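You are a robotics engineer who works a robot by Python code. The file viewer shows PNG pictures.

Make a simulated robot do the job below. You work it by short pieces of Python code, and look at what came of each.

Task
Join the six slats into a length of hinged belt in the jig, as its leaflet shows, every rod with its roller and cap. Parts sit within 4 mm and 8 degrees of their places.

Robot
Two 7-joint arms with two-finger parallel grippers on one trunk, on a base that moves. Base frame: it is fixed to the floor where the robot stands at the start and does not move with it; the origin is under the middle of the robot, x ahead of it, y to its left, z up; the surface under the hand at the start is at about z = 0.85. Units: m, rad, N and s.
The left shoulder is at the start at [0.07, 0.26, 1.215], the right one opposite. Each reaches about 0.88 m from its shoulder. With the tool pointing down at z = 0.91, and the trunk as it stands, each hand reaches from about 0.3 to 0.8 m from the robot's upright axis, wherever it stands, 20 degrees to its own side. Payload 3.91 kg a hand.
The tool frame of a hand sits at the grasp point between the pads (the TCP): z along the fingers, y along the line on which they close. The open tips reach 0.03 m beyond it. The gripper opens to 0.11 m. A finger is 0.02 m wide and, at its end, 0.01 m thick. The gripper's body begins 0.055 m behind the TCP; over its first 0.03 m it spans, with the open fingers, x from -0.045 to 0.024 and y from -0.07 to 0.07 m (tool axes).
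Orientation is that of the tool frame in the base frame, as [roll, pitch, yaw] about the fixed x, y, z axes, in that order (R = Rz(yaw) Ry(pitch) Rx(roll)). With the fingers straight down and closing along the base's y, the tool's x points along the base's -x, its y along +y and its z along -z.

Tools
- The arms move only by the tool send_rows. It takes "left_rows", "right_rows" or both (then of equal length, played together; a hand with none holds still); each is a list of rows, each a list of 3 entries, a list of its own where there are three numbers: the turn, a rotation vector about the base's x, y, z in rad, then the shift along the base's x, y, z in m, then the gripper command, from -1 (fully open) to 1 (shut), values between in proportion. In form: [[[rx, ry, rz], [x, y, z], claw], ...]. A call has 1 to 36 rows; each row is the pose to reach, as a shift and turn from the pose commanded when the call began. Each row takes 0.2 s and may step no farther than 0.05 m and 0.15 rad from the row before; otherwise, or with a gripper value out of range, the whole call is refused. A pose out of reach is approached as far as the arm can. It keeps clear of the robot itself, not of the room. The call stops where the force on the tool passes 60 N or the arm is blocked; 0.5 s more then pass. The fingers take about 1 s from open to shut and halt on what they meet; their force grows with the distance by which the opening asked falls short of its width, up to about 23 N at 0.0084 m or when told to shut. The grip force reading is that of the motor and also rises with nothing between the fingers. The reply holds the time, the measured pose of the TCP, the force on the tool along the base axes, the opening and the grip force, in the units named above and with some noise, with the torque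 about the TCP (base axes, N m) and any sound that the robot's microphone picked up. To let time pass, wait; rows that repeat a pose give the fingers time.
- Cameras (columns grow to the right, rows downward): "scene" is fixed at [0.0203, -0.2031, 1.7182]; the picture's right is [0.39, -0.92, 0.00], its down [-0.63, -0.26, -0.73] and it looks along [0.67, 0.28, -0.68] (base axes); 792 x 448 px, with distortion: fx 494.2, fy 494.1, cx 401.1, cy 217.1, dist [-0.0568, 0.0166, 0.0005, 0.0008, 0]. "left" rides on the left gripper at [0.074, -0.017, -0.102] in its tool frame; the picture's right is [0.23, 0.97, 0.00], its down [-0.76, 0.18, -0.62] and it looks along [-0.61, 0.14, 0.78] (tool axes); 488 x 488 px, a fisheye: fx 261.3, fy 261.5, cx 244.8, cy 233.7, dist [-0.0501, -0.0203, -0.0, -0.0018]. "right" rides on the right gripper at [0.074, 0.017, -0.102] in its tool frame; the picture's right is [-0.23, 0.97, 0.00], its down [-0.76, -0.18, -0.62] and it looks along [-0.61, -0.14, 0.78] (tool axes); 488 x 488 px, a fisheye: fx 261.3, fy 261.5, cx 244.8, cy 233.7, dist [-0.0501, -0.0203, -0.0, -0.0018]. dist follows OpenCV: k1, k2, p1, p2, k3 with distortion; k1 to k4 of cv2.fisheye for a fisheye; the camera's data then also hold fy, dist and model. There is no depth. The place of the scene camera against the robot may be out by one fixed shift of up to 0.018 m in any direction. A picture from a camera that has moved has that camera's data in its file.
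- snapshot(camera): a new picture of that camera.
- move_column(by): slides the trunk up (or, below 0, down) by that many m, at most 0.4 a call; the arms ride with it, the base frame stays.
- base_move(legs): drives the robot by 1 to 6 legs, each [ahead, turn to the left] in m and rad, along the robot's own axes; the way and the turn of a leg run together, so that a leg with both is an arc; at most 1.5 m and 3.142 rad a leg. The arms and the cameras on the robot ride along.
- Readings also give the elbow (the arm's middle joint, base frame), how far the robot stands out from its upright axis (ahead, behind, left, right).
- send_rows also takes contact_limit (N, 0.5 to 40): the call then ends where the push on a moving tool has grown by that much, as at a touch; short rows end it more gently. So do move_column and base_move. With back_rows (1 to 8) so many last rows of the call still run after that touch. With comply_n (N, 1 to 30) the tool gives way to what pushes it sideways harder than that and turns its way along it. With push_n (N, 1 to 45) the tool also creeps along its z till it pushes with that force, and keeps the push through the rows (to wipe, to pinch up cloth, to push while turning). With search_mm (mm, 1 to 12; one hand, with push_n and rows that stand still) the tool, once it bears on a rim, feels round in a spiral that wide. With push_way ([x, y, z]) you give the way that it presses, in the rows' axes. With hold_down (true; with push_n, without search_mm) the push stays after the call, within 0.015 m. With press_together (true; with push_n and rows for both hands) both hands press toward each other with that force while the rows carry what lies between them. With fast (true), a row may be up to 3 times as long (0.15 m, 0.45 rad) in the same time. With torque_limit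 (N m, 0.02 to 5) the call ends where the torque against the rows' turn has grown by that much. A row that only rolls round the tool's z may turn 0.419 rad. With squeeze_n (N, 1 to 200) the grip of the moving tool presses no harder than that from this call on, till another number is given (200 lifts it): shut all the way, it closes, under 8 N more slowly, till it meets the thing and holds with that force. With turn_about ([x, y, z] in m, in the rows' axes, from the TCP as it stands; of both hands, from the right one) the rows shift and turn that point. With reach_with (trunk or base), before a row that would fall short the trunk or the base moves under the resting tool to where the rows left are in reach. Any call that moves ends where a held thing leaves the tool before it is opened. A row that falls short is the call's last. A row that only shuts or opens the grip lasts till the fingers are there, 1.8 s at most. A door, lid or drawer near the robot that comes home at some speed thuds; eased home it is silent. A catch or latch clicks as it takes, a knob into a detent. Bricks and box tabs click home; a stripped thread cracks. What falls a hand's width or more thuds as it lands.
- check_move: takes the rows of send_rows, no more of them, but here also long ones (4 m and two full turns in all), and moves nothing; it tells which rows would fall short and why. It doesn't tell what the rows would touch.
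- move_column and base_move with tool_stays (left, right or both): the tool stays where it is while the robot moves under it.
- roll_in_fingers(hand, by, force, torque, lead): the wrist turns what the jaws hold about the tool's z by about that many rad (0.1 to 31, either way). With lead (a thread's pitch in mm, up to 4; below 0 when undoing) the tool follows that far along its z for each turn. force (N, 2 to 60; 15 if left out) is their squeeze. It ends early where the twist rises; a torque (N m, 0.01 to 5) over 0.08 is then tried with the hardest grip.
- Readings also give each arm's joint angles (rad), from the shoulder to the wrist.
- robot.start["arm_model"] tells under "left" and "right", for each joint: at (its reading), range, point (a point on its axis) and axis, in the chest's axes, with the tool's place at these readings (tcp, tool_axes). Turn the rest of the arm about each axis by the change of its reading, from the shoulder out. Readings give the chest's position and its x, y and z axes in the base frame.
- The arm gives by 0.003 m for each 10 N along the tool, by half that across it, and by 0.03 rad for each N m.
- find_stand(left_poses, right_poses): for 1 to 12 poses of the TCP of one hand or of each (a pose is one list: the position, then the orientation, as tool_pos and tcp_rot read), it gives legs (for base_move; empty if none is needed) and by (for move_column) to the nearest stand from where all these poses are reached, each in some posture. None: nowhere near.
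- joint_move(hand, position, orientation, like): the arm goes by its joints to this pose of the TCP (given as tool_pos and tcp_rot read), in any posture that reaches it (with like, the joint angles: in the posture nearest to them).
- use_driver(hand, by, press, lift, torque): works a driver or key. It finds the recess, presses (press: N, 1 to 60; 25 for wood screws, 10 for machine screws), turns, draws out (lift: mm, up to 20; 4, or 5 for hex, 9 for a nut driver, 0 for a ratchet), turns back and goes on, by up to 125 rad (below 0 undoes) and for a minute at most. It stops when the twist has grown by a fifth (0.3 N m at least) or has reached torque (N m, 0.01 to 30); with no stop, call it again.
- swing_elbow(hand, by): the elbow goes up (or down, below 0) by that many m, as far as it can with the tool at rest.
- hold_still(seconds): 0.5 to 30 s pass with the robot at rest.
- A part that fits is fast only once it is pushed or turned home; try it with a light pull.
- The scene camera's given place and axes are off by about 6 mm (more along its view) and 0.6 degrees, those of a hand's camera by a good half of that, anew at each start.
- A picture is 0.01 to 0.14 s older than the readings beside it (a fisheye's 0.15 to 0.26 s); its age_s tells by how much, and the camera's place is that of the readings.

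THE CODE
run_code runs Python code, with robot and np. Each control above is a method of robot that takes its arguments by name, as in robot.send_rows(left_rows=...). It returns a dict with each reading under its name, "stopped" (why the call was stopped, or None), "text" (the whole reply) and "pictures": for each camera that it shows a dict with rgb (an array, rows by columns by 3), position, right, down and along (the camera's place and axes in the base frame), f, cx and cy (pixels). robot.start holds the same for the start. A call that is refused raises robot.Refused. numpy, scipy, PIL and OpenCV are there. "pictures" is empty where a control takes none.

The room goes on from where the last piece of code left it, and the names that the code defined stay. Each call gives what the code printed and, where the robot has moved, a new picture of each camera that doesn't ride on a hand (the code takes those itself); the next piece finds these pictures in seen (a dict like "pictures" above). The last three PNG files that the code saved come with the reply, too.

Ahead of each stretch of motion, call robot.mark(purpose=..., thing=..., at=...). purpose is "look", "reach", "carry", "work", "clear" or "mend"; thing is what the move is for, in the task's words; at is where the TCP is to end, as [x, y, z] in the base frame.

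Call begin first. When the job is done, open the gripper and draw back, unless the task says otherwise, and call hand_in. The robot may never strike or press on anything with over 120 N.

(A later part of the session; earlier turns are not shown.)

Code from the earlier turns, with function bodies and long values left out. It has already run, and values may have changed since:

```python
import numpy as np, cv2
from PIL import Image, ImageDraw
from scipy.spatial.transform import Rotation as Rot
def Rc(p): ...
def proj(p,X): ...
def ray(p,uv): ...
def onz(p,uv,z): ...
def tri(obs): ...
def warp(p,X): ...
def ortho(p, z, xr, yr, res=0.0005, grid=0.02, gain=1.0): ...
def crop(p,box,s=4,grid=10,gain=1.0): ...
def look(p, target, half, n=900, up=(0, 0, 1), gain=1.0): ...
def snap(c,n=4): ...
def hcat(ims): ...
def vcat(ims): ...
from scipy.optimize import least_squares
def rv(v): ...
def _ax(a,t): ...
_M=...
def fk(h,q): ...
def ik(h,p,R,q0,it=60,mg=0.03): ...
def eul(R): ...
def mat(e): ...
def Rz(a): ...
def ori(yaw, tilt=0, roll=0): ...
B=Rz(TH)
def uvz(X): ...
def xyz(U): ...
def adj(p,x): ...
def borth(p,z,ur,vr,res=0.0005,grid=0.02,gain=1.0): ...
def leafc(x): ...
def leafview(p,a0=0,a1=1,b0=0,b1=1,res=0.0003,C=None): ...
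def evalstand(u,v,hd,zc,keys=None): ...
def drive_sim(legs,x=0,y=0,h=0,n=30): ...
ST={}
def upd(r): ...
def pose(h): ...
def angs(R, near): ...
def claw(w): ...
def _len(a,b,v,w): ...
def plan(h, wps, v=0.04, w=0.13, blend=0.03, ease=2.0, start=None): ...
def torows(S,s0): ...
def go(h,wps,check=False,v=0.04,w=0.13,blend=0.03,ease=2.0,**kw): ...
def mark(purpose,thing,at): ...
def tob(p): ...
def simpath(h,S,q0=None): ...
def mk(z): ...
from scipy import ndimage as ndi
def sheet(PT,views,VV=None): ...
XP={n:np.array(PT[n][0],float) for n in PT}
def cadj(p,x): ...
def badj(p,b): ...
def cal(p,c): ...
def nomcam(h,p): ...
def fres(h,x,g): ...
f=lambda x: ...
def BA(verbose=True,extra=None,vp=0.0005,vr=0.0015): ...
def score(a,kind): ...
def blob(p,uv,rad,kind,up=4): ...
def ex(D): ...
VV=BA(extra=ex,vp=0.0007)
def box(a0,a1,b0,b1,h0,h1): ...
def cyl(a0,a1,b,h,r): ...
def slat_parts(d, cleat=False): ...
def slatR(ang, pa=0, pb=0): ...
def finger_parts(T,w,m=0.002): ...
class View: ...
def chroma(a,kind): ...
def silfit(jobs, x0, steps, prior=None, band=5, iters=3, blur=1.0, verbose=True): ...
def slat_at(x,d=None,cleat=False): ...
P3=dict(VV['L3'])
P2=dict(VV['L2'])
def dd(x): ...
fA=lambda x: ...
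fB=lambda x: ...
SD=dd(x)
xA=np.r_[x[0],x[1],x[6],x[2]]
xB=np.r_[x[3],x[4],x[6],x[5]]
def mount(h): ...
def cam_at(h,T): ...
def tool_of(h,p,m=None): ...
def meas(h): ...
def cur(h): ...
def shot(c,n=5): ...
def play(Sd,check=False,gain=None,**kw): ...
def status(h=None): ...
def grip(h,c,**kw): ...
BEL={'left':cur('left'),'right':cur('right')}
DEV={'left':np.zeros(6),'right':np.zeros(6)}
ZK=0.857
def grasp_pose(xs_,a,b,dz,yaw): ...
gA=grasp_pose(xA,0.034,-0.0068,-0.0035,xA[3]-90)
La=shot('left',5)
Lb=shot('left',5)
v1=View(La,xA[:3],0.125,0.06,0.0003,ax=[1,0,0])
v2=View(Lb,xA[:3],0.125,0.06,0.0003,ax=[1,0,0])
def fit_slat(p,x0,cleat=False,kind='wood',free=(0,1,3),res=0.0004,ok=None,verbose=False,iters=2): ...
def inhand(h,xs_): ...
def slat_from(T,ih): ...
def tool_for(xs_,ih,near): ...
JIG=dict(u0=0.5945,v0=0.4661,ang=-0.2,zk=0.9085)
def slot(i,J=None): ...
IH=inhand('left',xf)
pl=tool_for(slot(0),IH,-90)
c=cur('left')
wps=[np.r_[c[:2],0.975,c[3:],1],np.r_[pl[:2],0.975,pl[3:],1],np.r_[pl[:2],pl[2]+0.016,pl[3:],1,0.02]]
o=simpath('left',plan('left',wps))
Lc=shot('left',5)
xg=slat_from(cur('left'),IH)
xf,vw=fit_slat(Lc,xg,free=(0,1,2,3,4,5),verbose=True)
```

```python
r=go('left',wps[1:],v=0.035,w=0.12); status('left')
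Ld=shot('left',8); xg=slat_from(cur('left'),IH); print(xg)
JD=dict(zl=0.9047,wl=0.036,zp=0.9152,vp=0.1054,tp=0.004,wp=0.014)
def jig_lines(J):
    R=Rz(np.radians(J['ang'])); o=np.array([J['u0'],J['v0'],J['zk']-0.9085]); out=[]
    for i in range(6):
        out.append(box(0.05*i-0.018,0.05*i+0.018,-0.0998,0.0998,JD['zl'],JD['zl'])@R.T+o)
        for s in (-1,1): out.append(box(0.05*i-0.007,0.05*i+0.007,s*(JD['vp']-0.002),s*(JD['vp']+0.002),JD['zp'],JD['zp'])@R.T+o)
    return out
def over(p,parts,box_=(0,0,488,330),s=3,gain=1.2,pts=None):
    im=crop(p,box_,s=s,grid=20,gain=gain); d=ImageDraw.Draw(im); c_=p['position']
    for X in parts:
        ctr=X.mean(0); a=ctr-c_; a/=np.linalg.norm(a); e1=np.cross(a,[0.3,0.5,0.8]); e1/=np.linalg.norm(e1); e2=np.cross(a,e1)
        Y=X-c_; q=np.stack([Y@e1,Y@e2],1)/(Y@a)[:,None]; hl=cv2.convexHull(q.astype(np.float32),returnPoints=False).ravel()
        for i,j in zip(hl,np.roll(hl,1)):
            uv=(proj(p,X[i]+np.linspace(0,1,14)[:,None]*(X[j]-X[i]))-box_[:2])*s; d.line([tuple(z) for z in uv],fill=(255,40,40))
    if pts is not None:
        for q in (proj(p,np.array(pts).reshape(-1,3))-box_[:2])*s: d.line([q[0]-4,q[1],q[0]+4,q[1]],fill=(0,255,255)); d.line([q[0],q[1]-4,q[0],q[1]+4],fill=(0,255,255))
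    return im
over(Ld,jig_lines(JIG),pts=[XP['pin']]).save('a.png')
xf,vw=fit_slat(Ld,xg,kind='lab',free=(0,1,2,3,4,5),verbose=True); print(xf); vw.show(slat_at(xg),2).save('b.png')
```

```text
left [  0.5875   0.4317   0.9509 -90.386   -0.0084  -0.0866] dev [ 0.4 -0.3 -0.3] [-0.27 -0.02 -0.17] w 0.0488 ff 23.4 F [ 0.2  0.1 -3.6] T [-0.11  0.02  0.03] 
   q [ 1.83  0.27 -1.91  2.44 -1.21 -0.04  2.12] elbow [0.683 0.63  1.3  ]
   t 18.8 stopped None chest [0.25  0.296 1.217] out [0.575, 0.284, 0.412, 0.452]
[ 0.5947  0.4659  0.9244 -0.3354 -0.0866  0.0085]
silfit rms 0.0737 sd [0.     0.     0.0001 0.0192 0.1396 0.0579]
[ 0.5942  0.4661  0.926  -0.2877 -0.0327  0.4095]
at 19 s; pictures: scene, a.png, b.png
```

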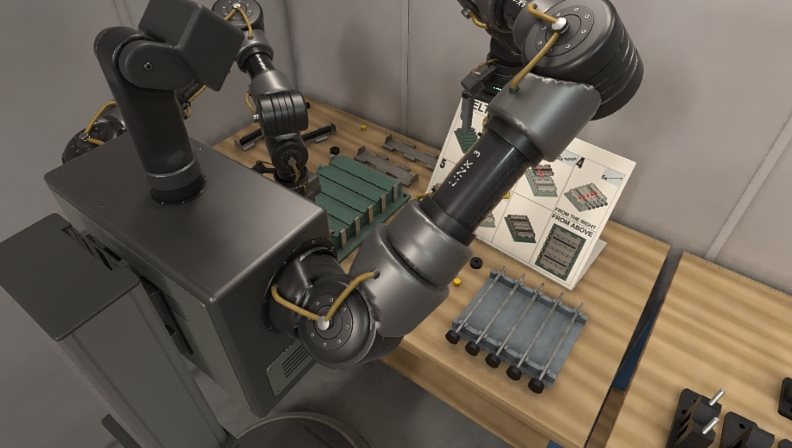

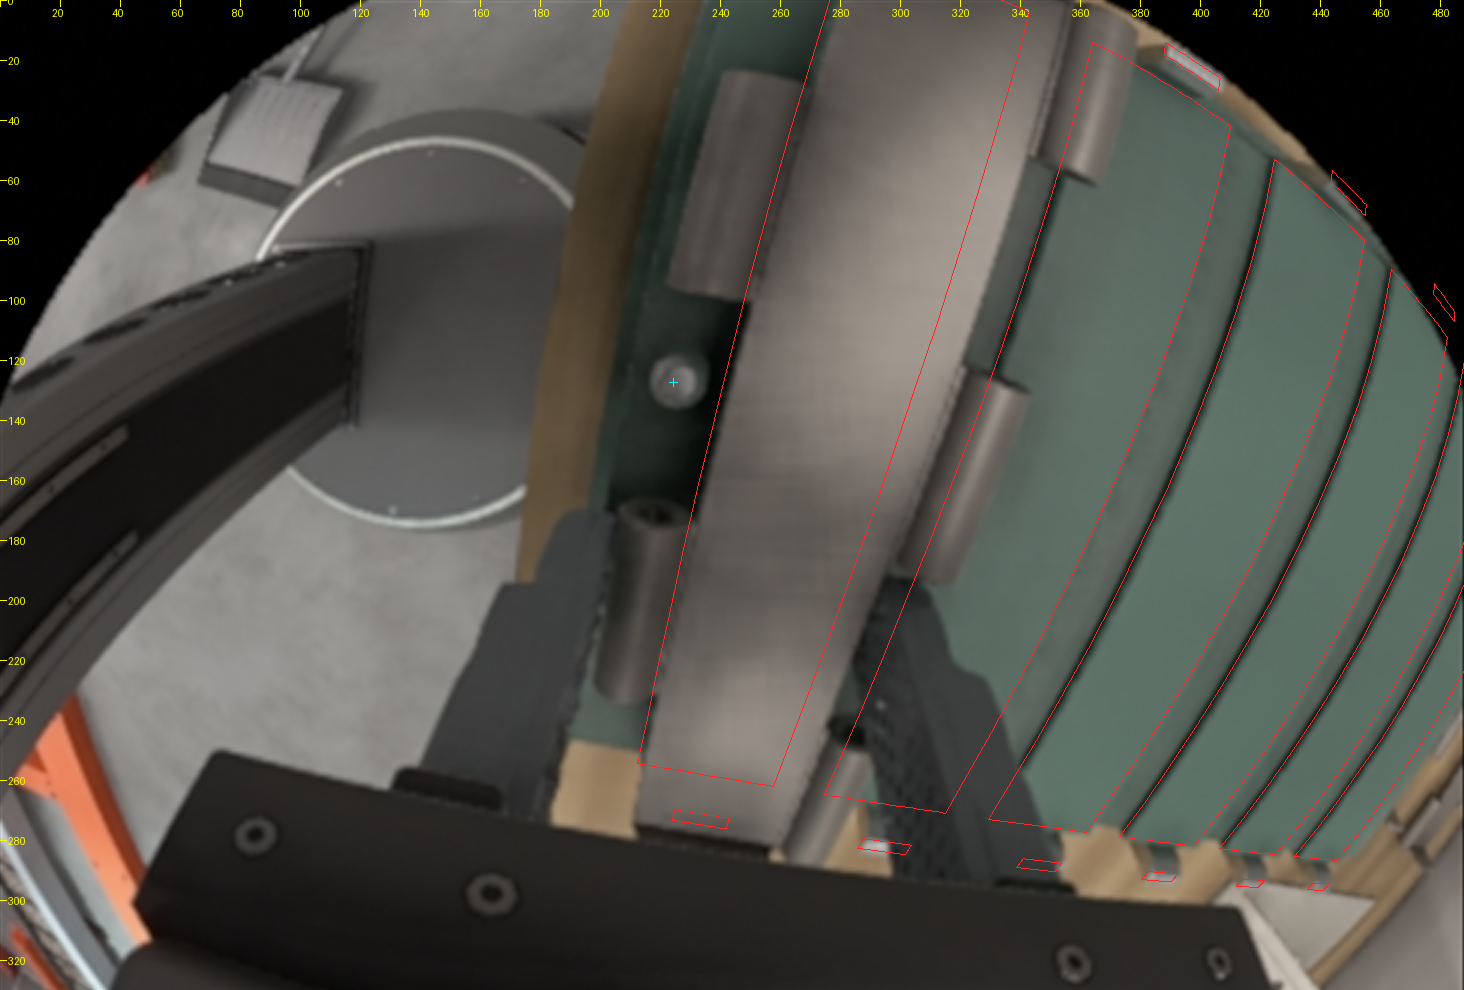

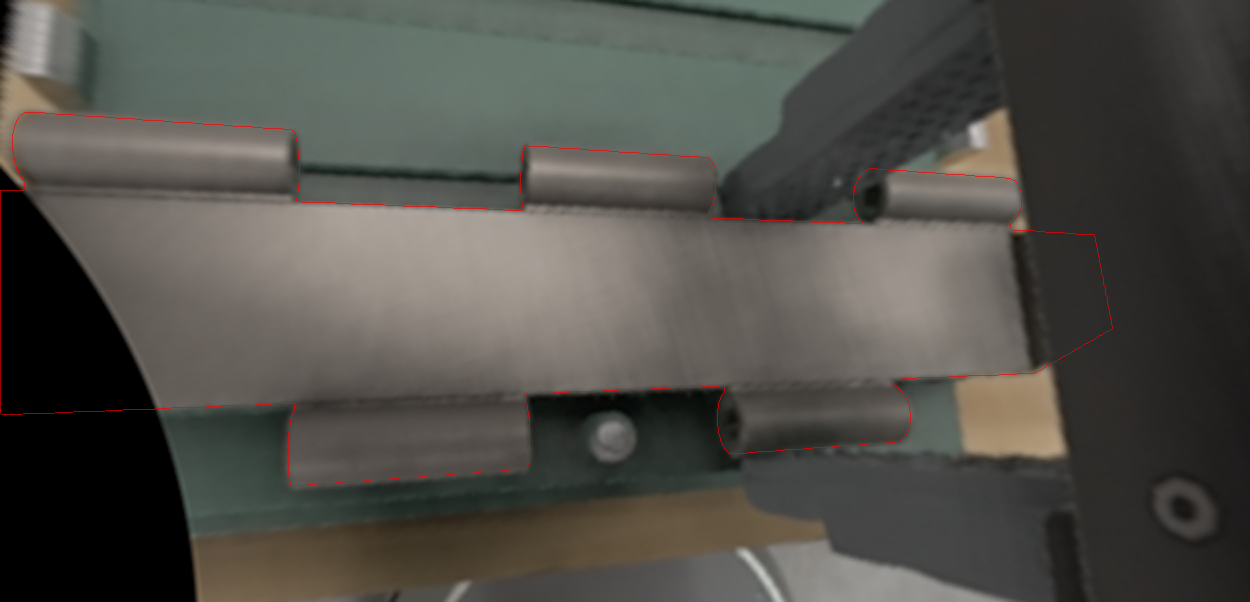

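```python
src6 = r'''
def hidden(p,X,parts,dil=2):
    X=np.asarray(X).reshape(-1,3); m=np.zeros(p['rgb'].shape[:2],np.uint8); c_=p['position']
    parts=list(parts)+(finger_parts(p['tool'],p['w']) if 'tool' in p else [])
    for Q in parts:
        a=Q.mean(0)-c_; a/=np.linalg.norm(a); e1=np.cross(a,[0.3,0.5,0.8]); e1/=np.linalg.norm(e1); e2=np.cross(a,e1)
        Y=Q-c_; q=np.stack([Y@e1,Y@e2],1)/np.maximum(Y@a,1e-3)[:,None]; hl=cv2.convexHull(q.astype(np.float32),returnPoints=False).ravel()
        poly=np.concatenate([proj(p,Q[i]+np.linspace(0,1,10)[:,None]*(Q[j]-Q[i])) for i,j in zip(hl,np.roll(hl,-1))])
        cv2.fillPoly(m,[np.round(poly).astype(np.int32)],1)
    m=ndi.binary_dilation(m,iterations=dil); uv=proj(p,X); H,W=m.shape
    out=(uv[:,0]<3)|(uv[:,0]>W-4)|(uv[:,1]<3)|(uv[:,1]>H-4)
    if p['model']=='fisheye': out|=np.hypot(uv[:,0]-p['cx'],uv[:,1]-p['cy'])>248
    ij=np.clip(np.round(uv).astype(int),0,[W-1,H-1]); return out|m[ij[:,1],ij[:,0]]
def samp(p,uv): 
    uv=np.asarray(uv,np.float32); return cv2.remap(np.asarray(p['rgb'],np.float32),uv[None,:,0],uv[None,:,1],cv2.INTER_CUBIC)[0]
def fit_jig(p,occ=(),J0=None,verbose=True):
    J=dict(J0 or JIG)
    def W(J,X): return np.asarray(X)@Rz(np.radians(J['ang'])).T+[J['u0'],J['v0'],J['zk']-0.9085]
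    for it in range(2):
        F=[]
        for i in range(6):
            for s in (-1,1):
                ue=0.05*i+s*0.018
                if s*(p['position'][0]-J['u0']-ue)>0.025:
                    for v in np.linspace(-0.09,0.09,19): F.append((np.array([ue,v,0.9035]),np.array([0,1.,0]),np.array([1.,0,0]),'dark'))
                for sv in (-1,1):
                    for du in (0.0125,0.0155): F.append((np.array([0.05*i+s*du,sv*0.0998,0.9047]),np.array([1.,0,0]),np.array([0,sv,0.]),'end'))
        hid=hidden(p,W(J,[f[0] for f in F]),occ,4); M=[]
        for f,hd in zip(F,hid):
            if hd: continue
            a=proj(p,W(J,f[0])); t=proj(p,W(J,f[0]+1e-3*f[1]))-a; t/=np.linalg.norm(t); n=np.array([-t[1],t[0]])
            if n@(proj(p,W(J,f[0]+1e-3*f[2]))-a)<0: n=-n
            g=np.arange(-4.5,4.51,0.25); pr=np.mean([samp(p,a+g[:,None]*n+k*t) for k in (-1,0,1)],0)
            if f[3]=='dark':
                y=pr[:,1]; d=np.clip(np.interp(g,[-4.5,4.5],[y[:4].mean(),y[-4:].mean()])-y,0,None)
                if d.max()<8 or (pr[:,1]-pr[:,0]).min()<2: continue
                d=np.clip(d-0.4*d.max(),0,None); o=(d*g).sum()/d.sum()
            else:
                y=np.log(pr[:,1]+8) if (p['position'][1]-J['v0']-f[0][1])*f[2][1]>0.02 else chroma(pr,'green')
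                d=-np.gradient(y); 
                if y[:6].mean()-y[-6:].mean()<0.15 or chroma(pr,'green')[:6].mean()<0.06: continue
                d=np.clip(d-0.3*d.max(),0,None); o=(d*g).sum()/d.sum()
            M.append((f[0],a+o*n,n,f[3]))
        X=np.array([m[0] for m in M]); UV=np.array([m[1] for m in M]); N=np.array([m[2] for m in M]); k_=['u0','v0','zk','ang']; j0=np.array([(J0 or JIG)[k] for k in k_])
        def f(y): return np.r_[((proj(p,W(dict(zip(k_,y)),X))-UV)*N).sum(1)/0.5,(y-j0)/[0.002,0.002,0.0015,0.4]]
        s=least_squares(f,[J[k] for k in k_],loss='soft_l1',x_scale=[1e-3,1e-3,1e-3,0.3]); J=dict(zip(k_,map(float,s.x)))
    if verbose: print('jig',np.round(s.x,4),'sd',np.sqrt(np.diag(np.linalg.inv(s.jac.T@s.jac))),'n',sum(m[3]=='dark' for m in M),sum(m[3]=='end' for m in M),'rms px %.2f'%(0.5*np.sqrt(np.mean(s.fun[:-4]**2))))
    return J
'''
open('j.py','w').write(src6); exec(src6)
Jd=fit_jig(Ld,slat_at(xg)); fit_jig(P3); fit_jig(P2); fit_jig(Lc,slat_at(slat_from(Lc['tool'],IH)))
print(onz(Ld,(225.3,126.7),0.9112), onz(Ld,(225.3,126.7),0.914))
xf,vw=fit_slat(Ld,xg,kind='lab'); print(xf)
```

```text
jig [ 0.5951  0.4655  0.9084 -0.053 ] sd [0.0002 0.0006 0.0002 0.0999] n 64 12 rms px 0.22
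jig [ 0.594   0.4661  0.908  -0.2447] sd [0.0003 0.0004 0.0003 0.1677] n 26 8 rms px 0.12
jig [ 0.5945  0.4656  0.9067 -0.1289] sd [0.0001 0.0004 0.0005 0.0835] n 85 23 rms px 0.33
jig [ 0.5947  0.4649  0.9104 -0.1748] sd [0.0002 0.0002 0.0003 0.0782] n 48 19 rms px 0.65
[0.5677 0.4667 0.9112] [0.5678 0.4675 0.914 ]
[ 0.5945  0.466   0.9244 -0.3871 -0.0866  0.0085]
at 19 s; pictures: none, as the robot has not moved
```

```python
IH=inhand('left',np.r_[0.5946,0.4660,0.9244,-0.36,xg[4:]]); Jd['v0']=0.4658; Jd['ang']=-0.1
pl=tool_for(slot(0,Jd),IH,-90); pl[2]-=0.0003; print(pl)
r=go('left',[np.r_[pl+[0,0,0.009,0,0,0],1,0.012],np.r_[pl,1,0.006]],blend=0.004,ease=1.0); status('left')
```

```text
[  0.5881   0.4315   0.9346 -90.126    0.      -0.    ]
left [  0.5881   0.4315   0.9346 -90.126    0.      -0.    ] dev [-0.  -1.2  0.2] [-0.23 -0.51  0.01] w 0.0488 ff 23.0 F [ 1.   2.1 -0.5] T [-0.04 -0.04 -0.06] 
   q [ 1.78  0.25 -1.93  2.42 -1.22 -0.08  2.11] elbow [0.685 0.627 1.286]
   t 20.0 stopped None chest [0.25  0.296 1.217] out [0.575, 0.284, 0.407, 0.453]
at 20 s; pictures: scene
```

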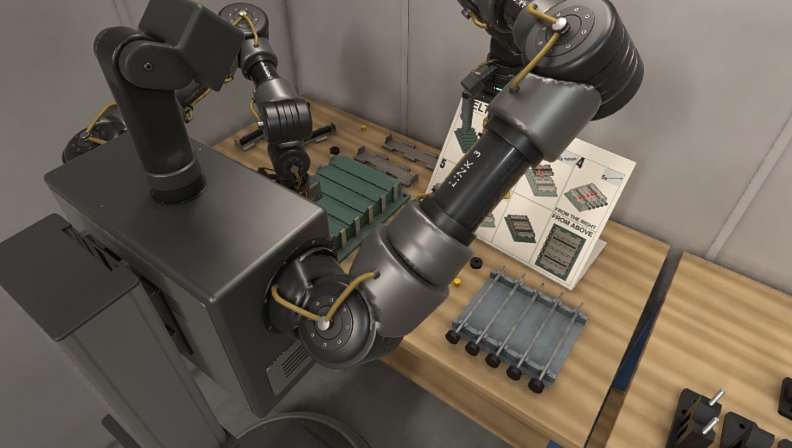

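```python
Le=shot('left',6); xg=slat_from(cur('left'),IH); Je=fit_jig(Le,slat_at(xg),Jd)
xf,vw=fit_slat(Le,np.r_[xg[:2],Je['zk'],xg[3]],kind='lab'); print(xg,xf)
def rel(xs_,J,i): s=slot(i,J); return np.round(np.r_[(xs_[:3]-s[:3])*1000,xs_[3]-s[3]],2)
print(rel(xf,Je,0))
over(Le,jig_lines(Je),pts=[XP['pin']]).save('a.png')
```

```text
jig [0.5942 0.464  0.9074 0.3341] sd [0.0003 0.0009 0.0003 0.1204] n 58 2 rms px 0.16
[ 0.5951  0.4658  0.9081 -0.1     0.      0.    ] [0.5949 0.4658 0.9074 0.0627 0.     0.    ]
[ 0.66  1.79  0.   -0.27]
at 20 s; pictures: a.png
```

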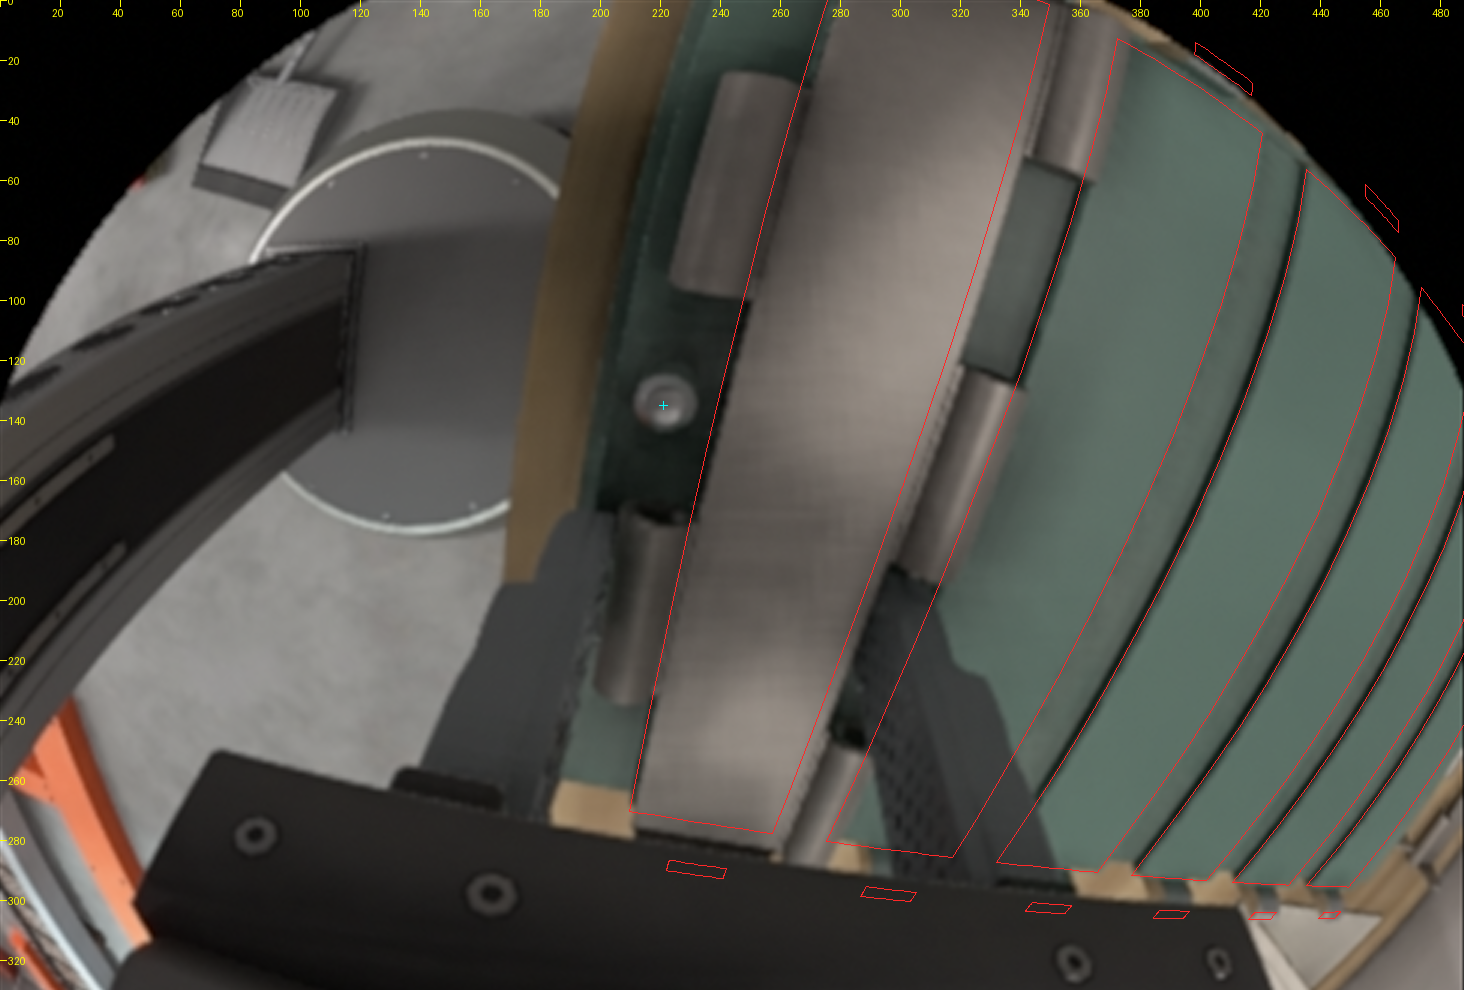

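```python
# wall: the vertical seam, seen from several places
def seam(p,uv):
    r=ray(p,uv); return p['position'][:2],r[:2]/np.linalg.norm(r[:2])
Ls=[seam(VV['L2'],(455,143)),seam(VV['L2'],(480,163)),seam(VV['S0'],(165,140)),seam(VV['S0'],(140,70)),seam(VV['L3'],(482,214))]
A_=sum(np.eye(2)-np.outer(d,d) for c_,d in Ls); b_=sum((np.eye(2)-np.outer(d,d))@c_ for c_,d in Ls); print('seam',np.linalg.solve(A_,b_))
for c_,d in Ls: print([np.round(c_+d*(v-c_[1])/d[1],3) for v in (0.95,0.97,0.99,1.01)])
print('floor line',[onz(VV['L0'],uv,0.0) for uv in [(350,104),(370,76),(395,38),(322,152)]],onz(VV['L2'],(355,12),0))
print('table edge',onz(VV['L2'],(457,104),0.851),onz(VV['L2'],(420,200),0.851))
def family(h,T,zc=None,n=60,cpos=None,hd=None):
    c=uvz(ST['chest position']) if cpos is None else np.array(cpos,float); Rb=B.T@np.array(ST['chest axes']).T if hd is None else Rz(np.radians(hd))
    if zc: c=np.r_[c[:2],zc]
    p=Rb.T@(np.array(T[:3])-c); R=Rb.T@ori(*T[3:6]); rg=_M[h]['rg']; out=[]; rs=np.random.RandomState(0)
    for i in range(n):
        q0=rg[:,0]+rs.rand(7)*(rg[:,1]-rg[:,0]); q0[0]=1+rs.rand()*1.5; q0[2]=-1-1.5*rs.rand(); q0[4]=-rs.rand()*1.4; q0[5]=rs.randn()*0.4
        q,e=ik(h,p,R,q0,it=60,mg=0.01)
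        if e<1e-3: out.append((q,fk(h,q)[2][3]@Rb.T+c))
    return out
for a in (0,0.034):
    g=grasp_pose(xB,a,0,-0.0035,-88)
    for zc in (1.215,1.30,1.38):
        o=sorted(family('left',g,zc,40),key=lambda t:t[1][1]); print(a,zc,[(np.round(t[1],3),np.round(t[0],2)) for t in o[:1]],np.round(o[-1][1],3) if o else None)
```

```text
seam [0.6209 0.9799]
[array([0.618, 0.95 ]), array([0.617, 0.97 ]), array([0.616, 0.99 ]), array([0.614, 1.01 ])]
[array([0.619, 0.95 ]), array([0.618, 0.97 ]), array([0.616, 0.99 ]), array([0.615, 1.01 ])]
[array([0.604, 0.95 ]), array([0.613, 0.97 ]), array([0.622, 0.99 ]), array([0.631, 1.01 ])]
[array([0.605, 0.95 ]), array([0.615, 0.97 ]), array([0.624, 0.99 ]), array([0.633, 1.01 ])]
[array([0.631, 0.95 ]), array([0.633, 0.97 ]), array([0.635, 0.99 ]), array([0.637, 1.01 ])]
floor line [array([0.3262, 0.9428, 0.    ]), array([0.1157, 0.9554, 0.    ]), array([-0.2264,  0.968 ,  0.    ]), array([0.641 , 0.9557, 0.    ])] [0.1438 0.9765 0.    ]
table edge [0.5321 0.9503 0.851 ] [0.7734 0.9544 0.851 ]
0 1.215 [(array([0.512, 0.872, 1.299]), array([-1.02,  2.12,  0.38,  1.75, -0.83,  0.16,  0.65]))] [0.472 0.902 1.187]
0 1.3 [(array([0.53 , 0.872, 1.317]), array([ 1.77,  1.03, -2.56,  1.61, -0.76,  0.07,  0.59]))] [0.483 0.892 1.234]
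0 1.38 [(array([0.558, 0.849, 1.344]), array([ 1.53,  0.93, -2.56,  1.44, -0.55,  0.09,  0.61]))] [0.497 0.874 1.273]
0.034 1.215 [(array([0.532, 0.855, 1.314]), array([-1.01,  2.21,  0.33,  1.83, -0.75,  0.14,  0.78]))] [0.485 0.896 1.189]
0.034 1.3 [(array([0.544, 0.862, 1.32 ]), array([ 1.77,  0.98, -2.56,  1.69, -0.75,  0.03,  0.69]))] [0.493 0.886 1.23 ]
0.034 1.38 [(array([0.57 , 0.839, 1.346]), array([ 1.54,  0.89, -2.56,  1.51, -0.56,  0.03,  0.69]))] [0.503 0.868 1.267]
at 20 s; pictures: none, as the robot has not moved
```

```python
def column(by,**kw):
    r=upd(robot.move_column(by=by,**kw))
    for h in BEL:
        if kw.get('tool_stays') not in (h,'both'): BEL[h][2]+=by
        DEV[h]=meas(h)-BEL[h]; BEL[h]+=0.6*DEV[h]
    if r['stopped']: print('STOPPED',r['stopped'])
    return r
c=cur('left'); mark('clear','slat',c+[0,0,0.14,0,0,0])
r=grip('left',claw(0.056))
r=column(0.14); status('left')
Lf=shot('left',6); Jf=fit_jig(Lf,slat_at(slot(0))); xf,vw=fit_slat(Lf,slot(0,Jf),kind='lab'); print(rel(xf,Jf,0))
vw.show(slat_at(xf),2).save('a.png'); over(Lf,jig_lines(Jf)).save('b.png')
gB=grasp_pose(np.r_[xB[:2],ZK,xB[3]],0.034,-0.0068,-0.0027,xB[3]-90); print(gB)
wps=[(0.63,0.60,0.99,-89,0,0,claw(0.066)),np.r_[gB+[0,0,0.035,0,0,0],claw(0.068)]]
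o=simpath('left',plan('left',wps,blend=0.08)); print(max(e for q,e,p in o),o[-1][0],[round(p[3][1],3) for q,e,p in o])
```

```text
left [  0.5883   0.4311   1.0739 -89.9623  -0.0224   0.12  ] dev [ 0.4 -0.7 -1.2] [ 0.27 -0.04  0.2 ] w 0.0558 ff 0.0 F [ 0.1 -0.2 -0.2] T [-0.02 -0.01  0.05] 
   q [ 1.79  0.26 -1.93  2.43 -1.21 -0.09  2.12] elbow [0.684 0.622 1.427]
   t 22.9 stopped None chest [0.251 0.295 1.355] out [0.576, 0.284, 0.409, 0.452]
jig [ 0.5951  0.4643  0.9075 -0.2   ] sd [0.0002 0.0004 0.0003 0.0868] n 80 17 rms px 0.41
[ 0.13  0.97  0.   -0.09]
[  0.6852   0.7947   0.8843 -88.1331   0.       0.    ]
0.00017206557972165284 [ 1.5194  1.0835 -2.17    1.6498 -0.9287 -0.072   0.5807] [np.float64(0.634), np.float64(0.662), np.float64(0.702), np.float64(0.741), np.float64(0.776), np.float64(0.806), np.float64(0.83), np.float64(0.849), np.float64(0.862), np.float64(0.871), np.float64(0.876), np.float64(0.878), np.float64(0.878)]
at 23 s; pictures: scene, a.png, b.png
```

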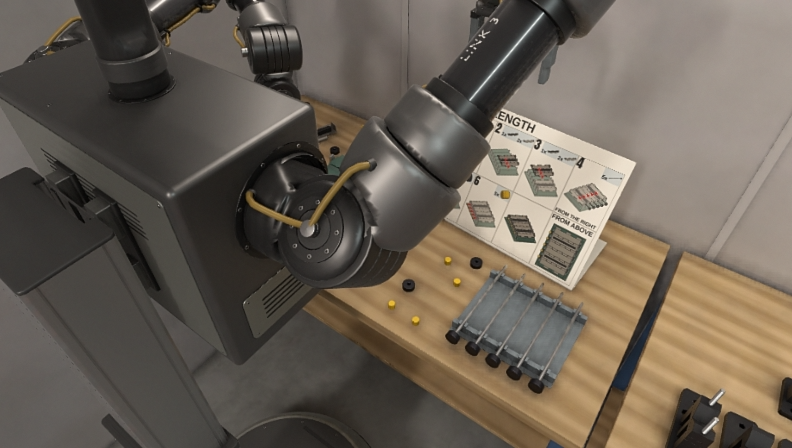

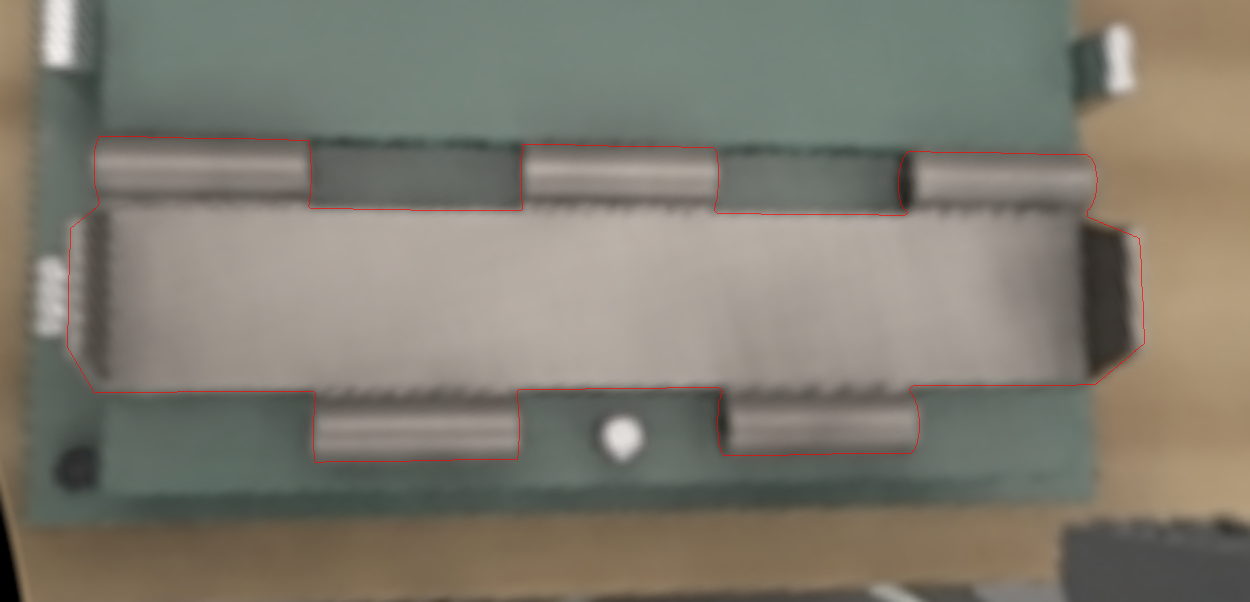

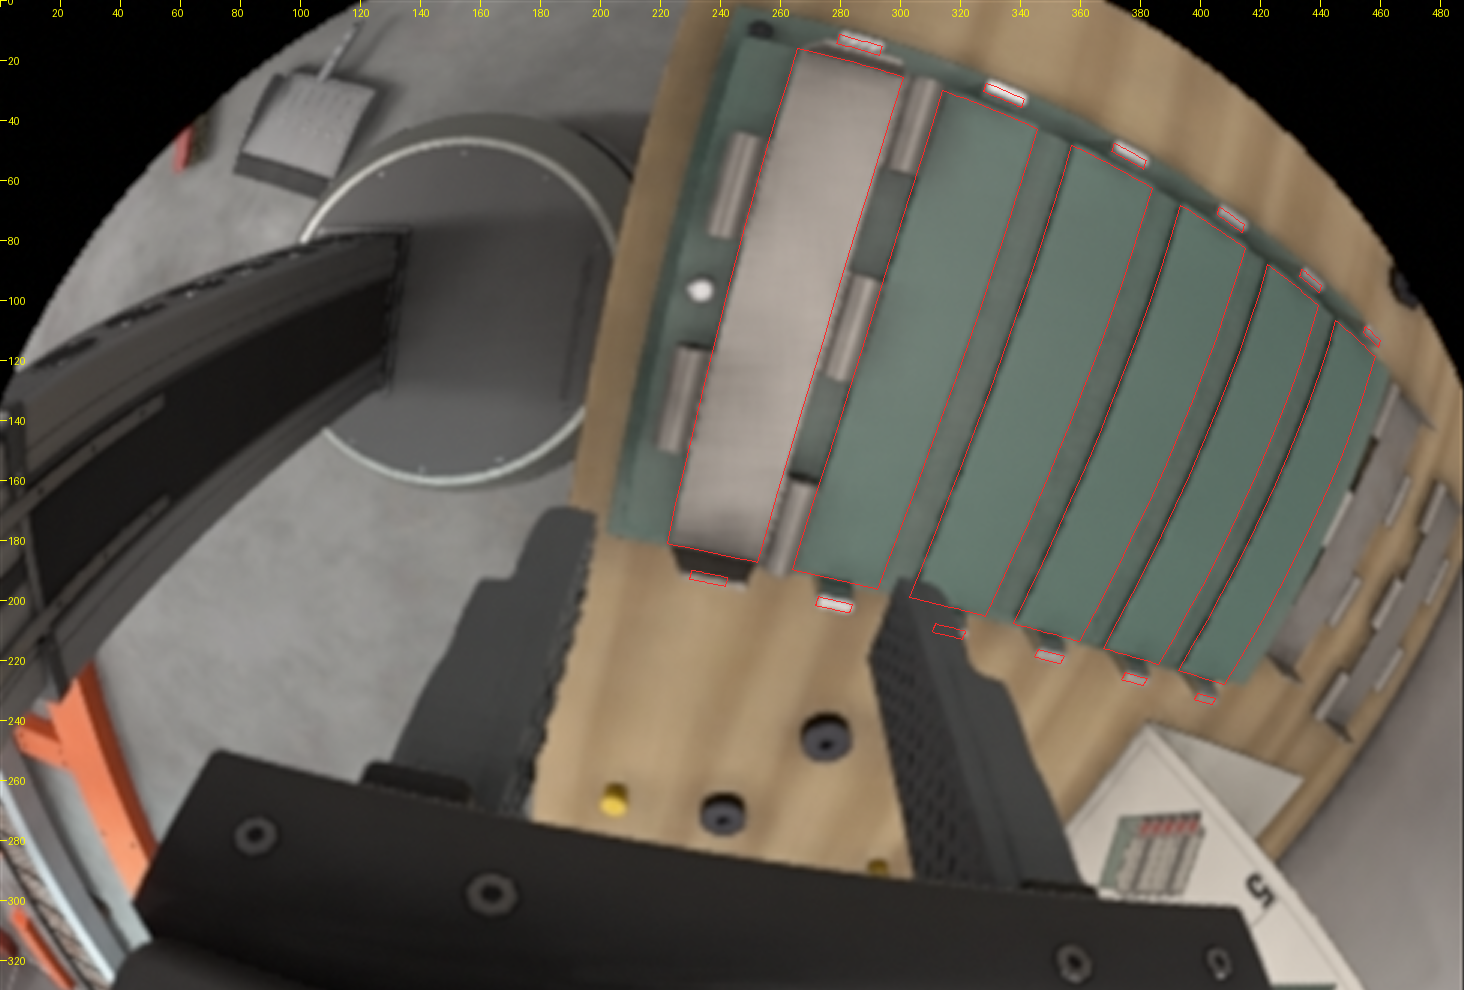

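```python
mark('reach','slat',gB)
r=go('left',wps,blend=0.08); status('left')
Lg=shot('left',6); xB2,vw=fit_slat(Lg,np.r_[xB[:2],ZK,xB[3]]); print(xB2, fit_slat(Lg,xB2,free=(0,1,2,3))[0])
vw.show(slat_at(xB2),2).save('a.png'); crop(Lg,(0,0,488,330),s=2,grid=20,gain=1.2).save('b.png')
```

```text
left [  0.6853   0.7946   0.9197 -88.3461  -0.0378   0.0408] dev [ 0.2 -0.1  0.8] [-0.43 -0.08  0.08] w 0.0674 ff 0.0 F [0.5 0.5 0.8] T [-0.03  0.   -0.01] 
   q [ 1.5   1.08 -2.15  1.64 -0.93 -0.08  0.57] elbow [0.516 0.879 1.329]
   t 26.3 stopped None chest [0.25  0.298 1.36 ] out [0.575, 0.284, 0.659, 0.452]
[0.6926 0.8283 0.857  1.8904 0.     0.    ] [0.6925 0.8284 0.8578 1.923  0.     0.    ]
at 26 s; pictures: scene, a.png, b.png
```

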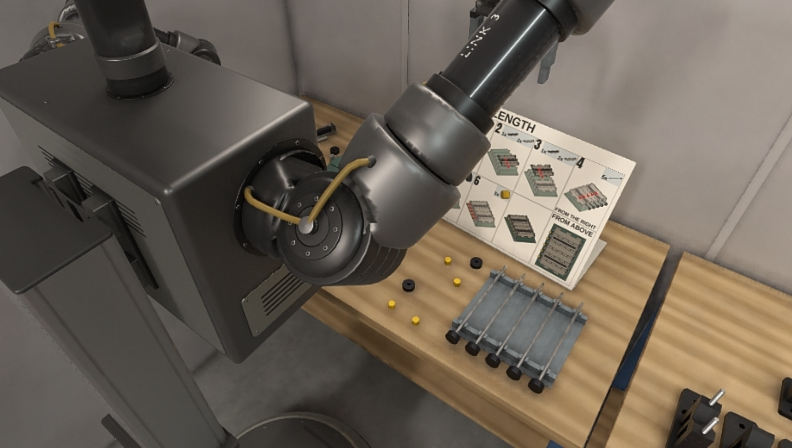

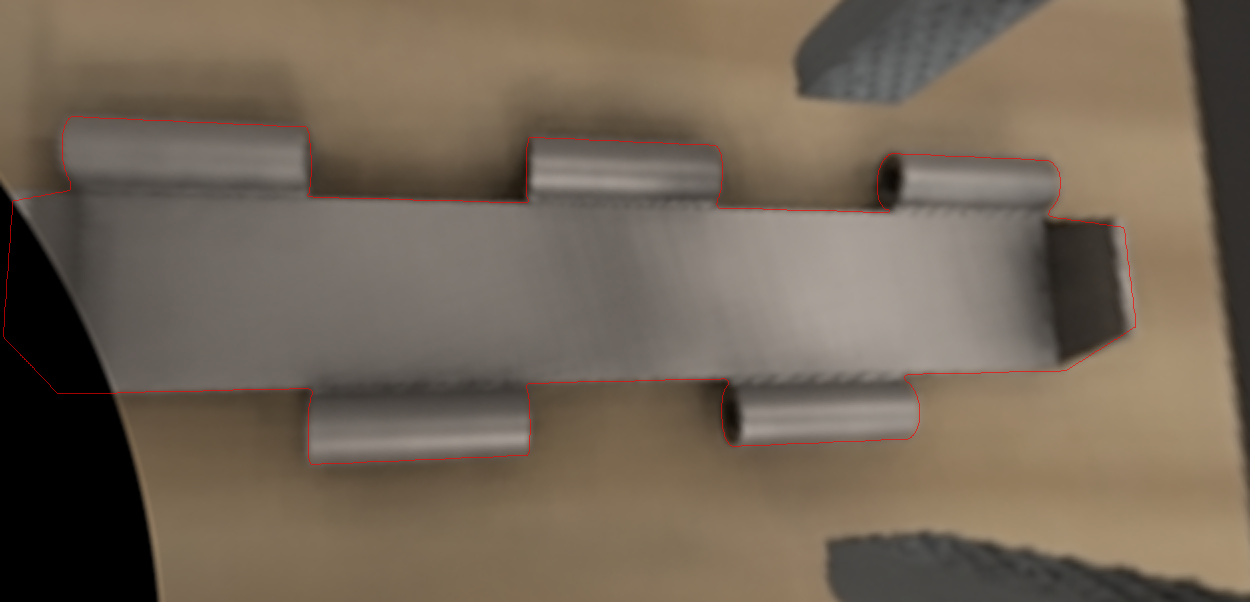

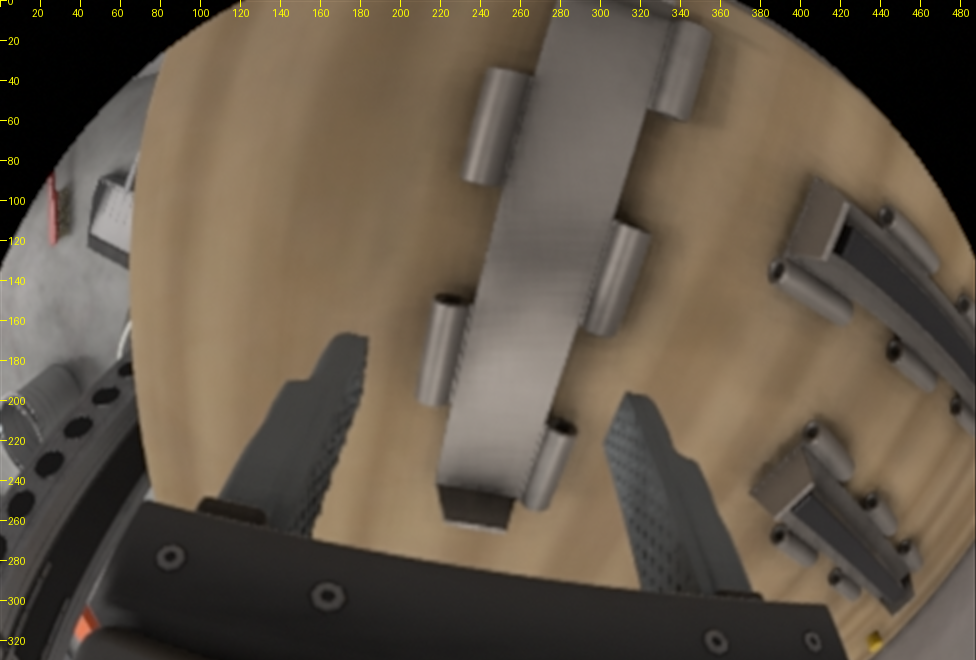

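```python
SD.update(hw=0.0208,Ww=0.022)
gB=grasp_pose(xB2,0.034,-0.0068,-0.0025,xB2[3]-90)
r=go('left',[np.r_[gB+[0,0,0.016,0,0,0],claw(0.064),0.02],np.r_[gB,claw(0.062),0.012]],blend=0.008,ease=1.5)
r=grip('left',1.0); status('left')
Lh=shot('left',5); xf,vw=fit_slat(Lh,xB2); print(xf); IH=inhand('left',xf)
assert abs(ST['left_grip_width']-0.0488)<0.001
pl=tool_for(slot(2),IH,-90); c=cur('left'); print(pl)
wps=[np.r_[c[:3]+[0,-0.003,0.03],c[3:],1,0.025],np.r_[c[0],0.745,0.978,c[3:],1],np.r_[pl[:2],0.978,pl[3:],1],np.r_[pl[:2],pl[2]+0.016,pl[3:],1,0.02]]
S_=plan('left',wps,v=0.04,blend=0.025)
for s_ in S_[::2]: print(np.round(s_[:3],3),end=' ')
```

```text
left [  0.6869   0.7941   0.8845 -88.1096   0.       0.    ] dev [-1.1  0.2  0.3] [ 0.11  0.01 -0.15] w 0.0489 ff 23.3 F [-0.6 -0.1  0.4] T [-0.15 -0.05  0.  ] 
   q [ 1.4   1.03 -2.14  1.55 -0.86 -0.07  0.55] elbow [0.527 0.87  1.308]
   t 28.8 stopped None chest [0.25  0.297 1.36 ] out [0.575, 0.284, 0.648, 0.453]
[0.6928 0.8285 0.857  1.7888 0.     0.    ]
[  0.6874   0.4316   0.936  -90.0983  -0.       0.    ]
[0.687 0.793 0.891] [0.687 0.772 0.941] [0.687 0.707 0.978] [0.687 0.627 0.978] [0.687 0.547 0.978] [0.687 0.467 0.978] [0.687 0.432 0.957]
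at 29 s; pictures: scene
```

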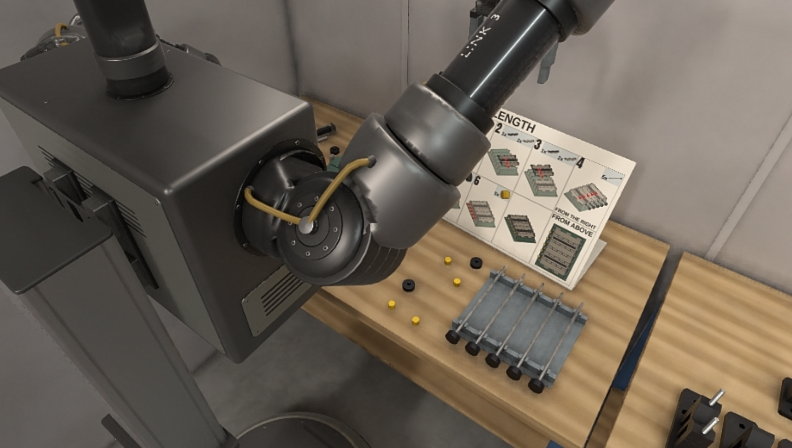

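```python
src6=src6.replace("        X=np.array([m[0] for m in M]);","""        PP=np.array([[0.05*i,sv*0.1054,0.9152] for i in range(6) for sv in (-1,1)])
        hd=np.any([hidden(p,W(J,PP+[du,dv,0]),occ,2) for du in (-0.008,0.008) for dv in (-0.002,0.002)],0)
        for X_,h_ in zip(PP,hd):
            if h_: continue
            gu,gv=np.meshgrid(np.arange(-0.012,0.01201,0.0003),np.arange(-0.006,0.00601,0.0002)); Y=W(J,X_+np.stack([gu,gv,0*gu],-1).reshape(-1,3))
            a=samp(p,proj(p,Y)).reshape(gu.shape+(3,)); b=a[...,2]; core=(abs(gu)<0.005)&(abs(gv)<0.002); fg=np.percentile(b[core],80); bg=np.percentile(b[(abs(gv)>0.005)|(abs(gu)>0.011)],85)
            if fg-bg<30: continue
            w=np.clip(b-(fg+bg)/2,0,(fg-bg)/4); c2=proj(p,W(J,X_+[(w*gu).sum()/w.sum(),(w*gv).sum()/w.sum(),0]))
            M.append((X_,c2,np.array([1.,0]),'post')); M.append((X_,c2,np.array([0,1.]),'post'))
        X=np.array([m[0] for m in M]);""").replace("sum(m[3]=='end' for m in M),","sum(m[3]=='end' for m in M),sum(m[3]=='post' for m in M)//2,")
open('j.py','w').write(src6); exec(src6)
Jf=fit_jig(Lf,slat_at(slot(0))); print(rel(fit_slat(Lf,slot(0,Jf),kind='lab')[0],Jf,0))
mark('carry','slat',pl)
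r=go('left',wps,v=0.04,blend=0.025); status('left')
Li=shot('left',6); xg=slat_from(cur('left'),IH); Ji=fit_jig(Li,slat_at(xg)+slat_at(slot(0)))
xf,vw=fit_slat(Li,xg,kind='lab'); print(xg,xf,rel(xf,Ji,2))
x1,vw1=fit_slat(Li,slot(0,Ji),kind='lab',ok=lambda vw: vw.mask(slat_at(xg),1)<0.5); print(x1,rel(x1,Ji,0))
over(Li,jig_lines(Ji)).save('a.png'); vcat([vw.show(slat_at(xf),2),vw1.show(slat_at(x1),2)]).save('b.png')
```

```text
jig [ 0.595   0.4649  0.9078 -0.2617] sd [0.0002 0.0004 0.0003 0.0769] n 81 16 6 rms px 0.36
[ 0.24  0.3   0.   -0.02]
left [  0.6873   0.4319   0.9525 -90.1612   0.1172  -0.032 ] dev [-0.3  0.5  0.9] [-0.13  0.23 -0.06] w 0.0489 ff 22.8 F [-0.1  0.3 -3.4] T [-0.11 -0.   -0.01] 
   q [ 1.49  0.31 -1.98  1.89 -1.18 -0.2   1.54] elbow [0.682 0.651 1.314]
   t 32.1 stopped None chest [0.249 0.296 1.351] out [0.575, 0.284, 0.419, 0.451]
jig [ 0.5958  0.4647  0.9071 -0.1414] sd [0.0003 0.0008 0.0004 0.1122] n 37 4 0 rms px 0.14
[ 0.6944  0.4659  0.9249 -0.2628 -0.0318 -0.1173] [ 0.6943  0.466   0.9249 -0.2019 -0.0318 -0.1173] [-1.57  1.6  17.75 -0.06]
[ 0.5961  0.465   0.9071 -0.1299  0.      0.    ] [0.29 0.34 0.   0.01]
at 32 s; pictures: scene, a.png, b.png
```

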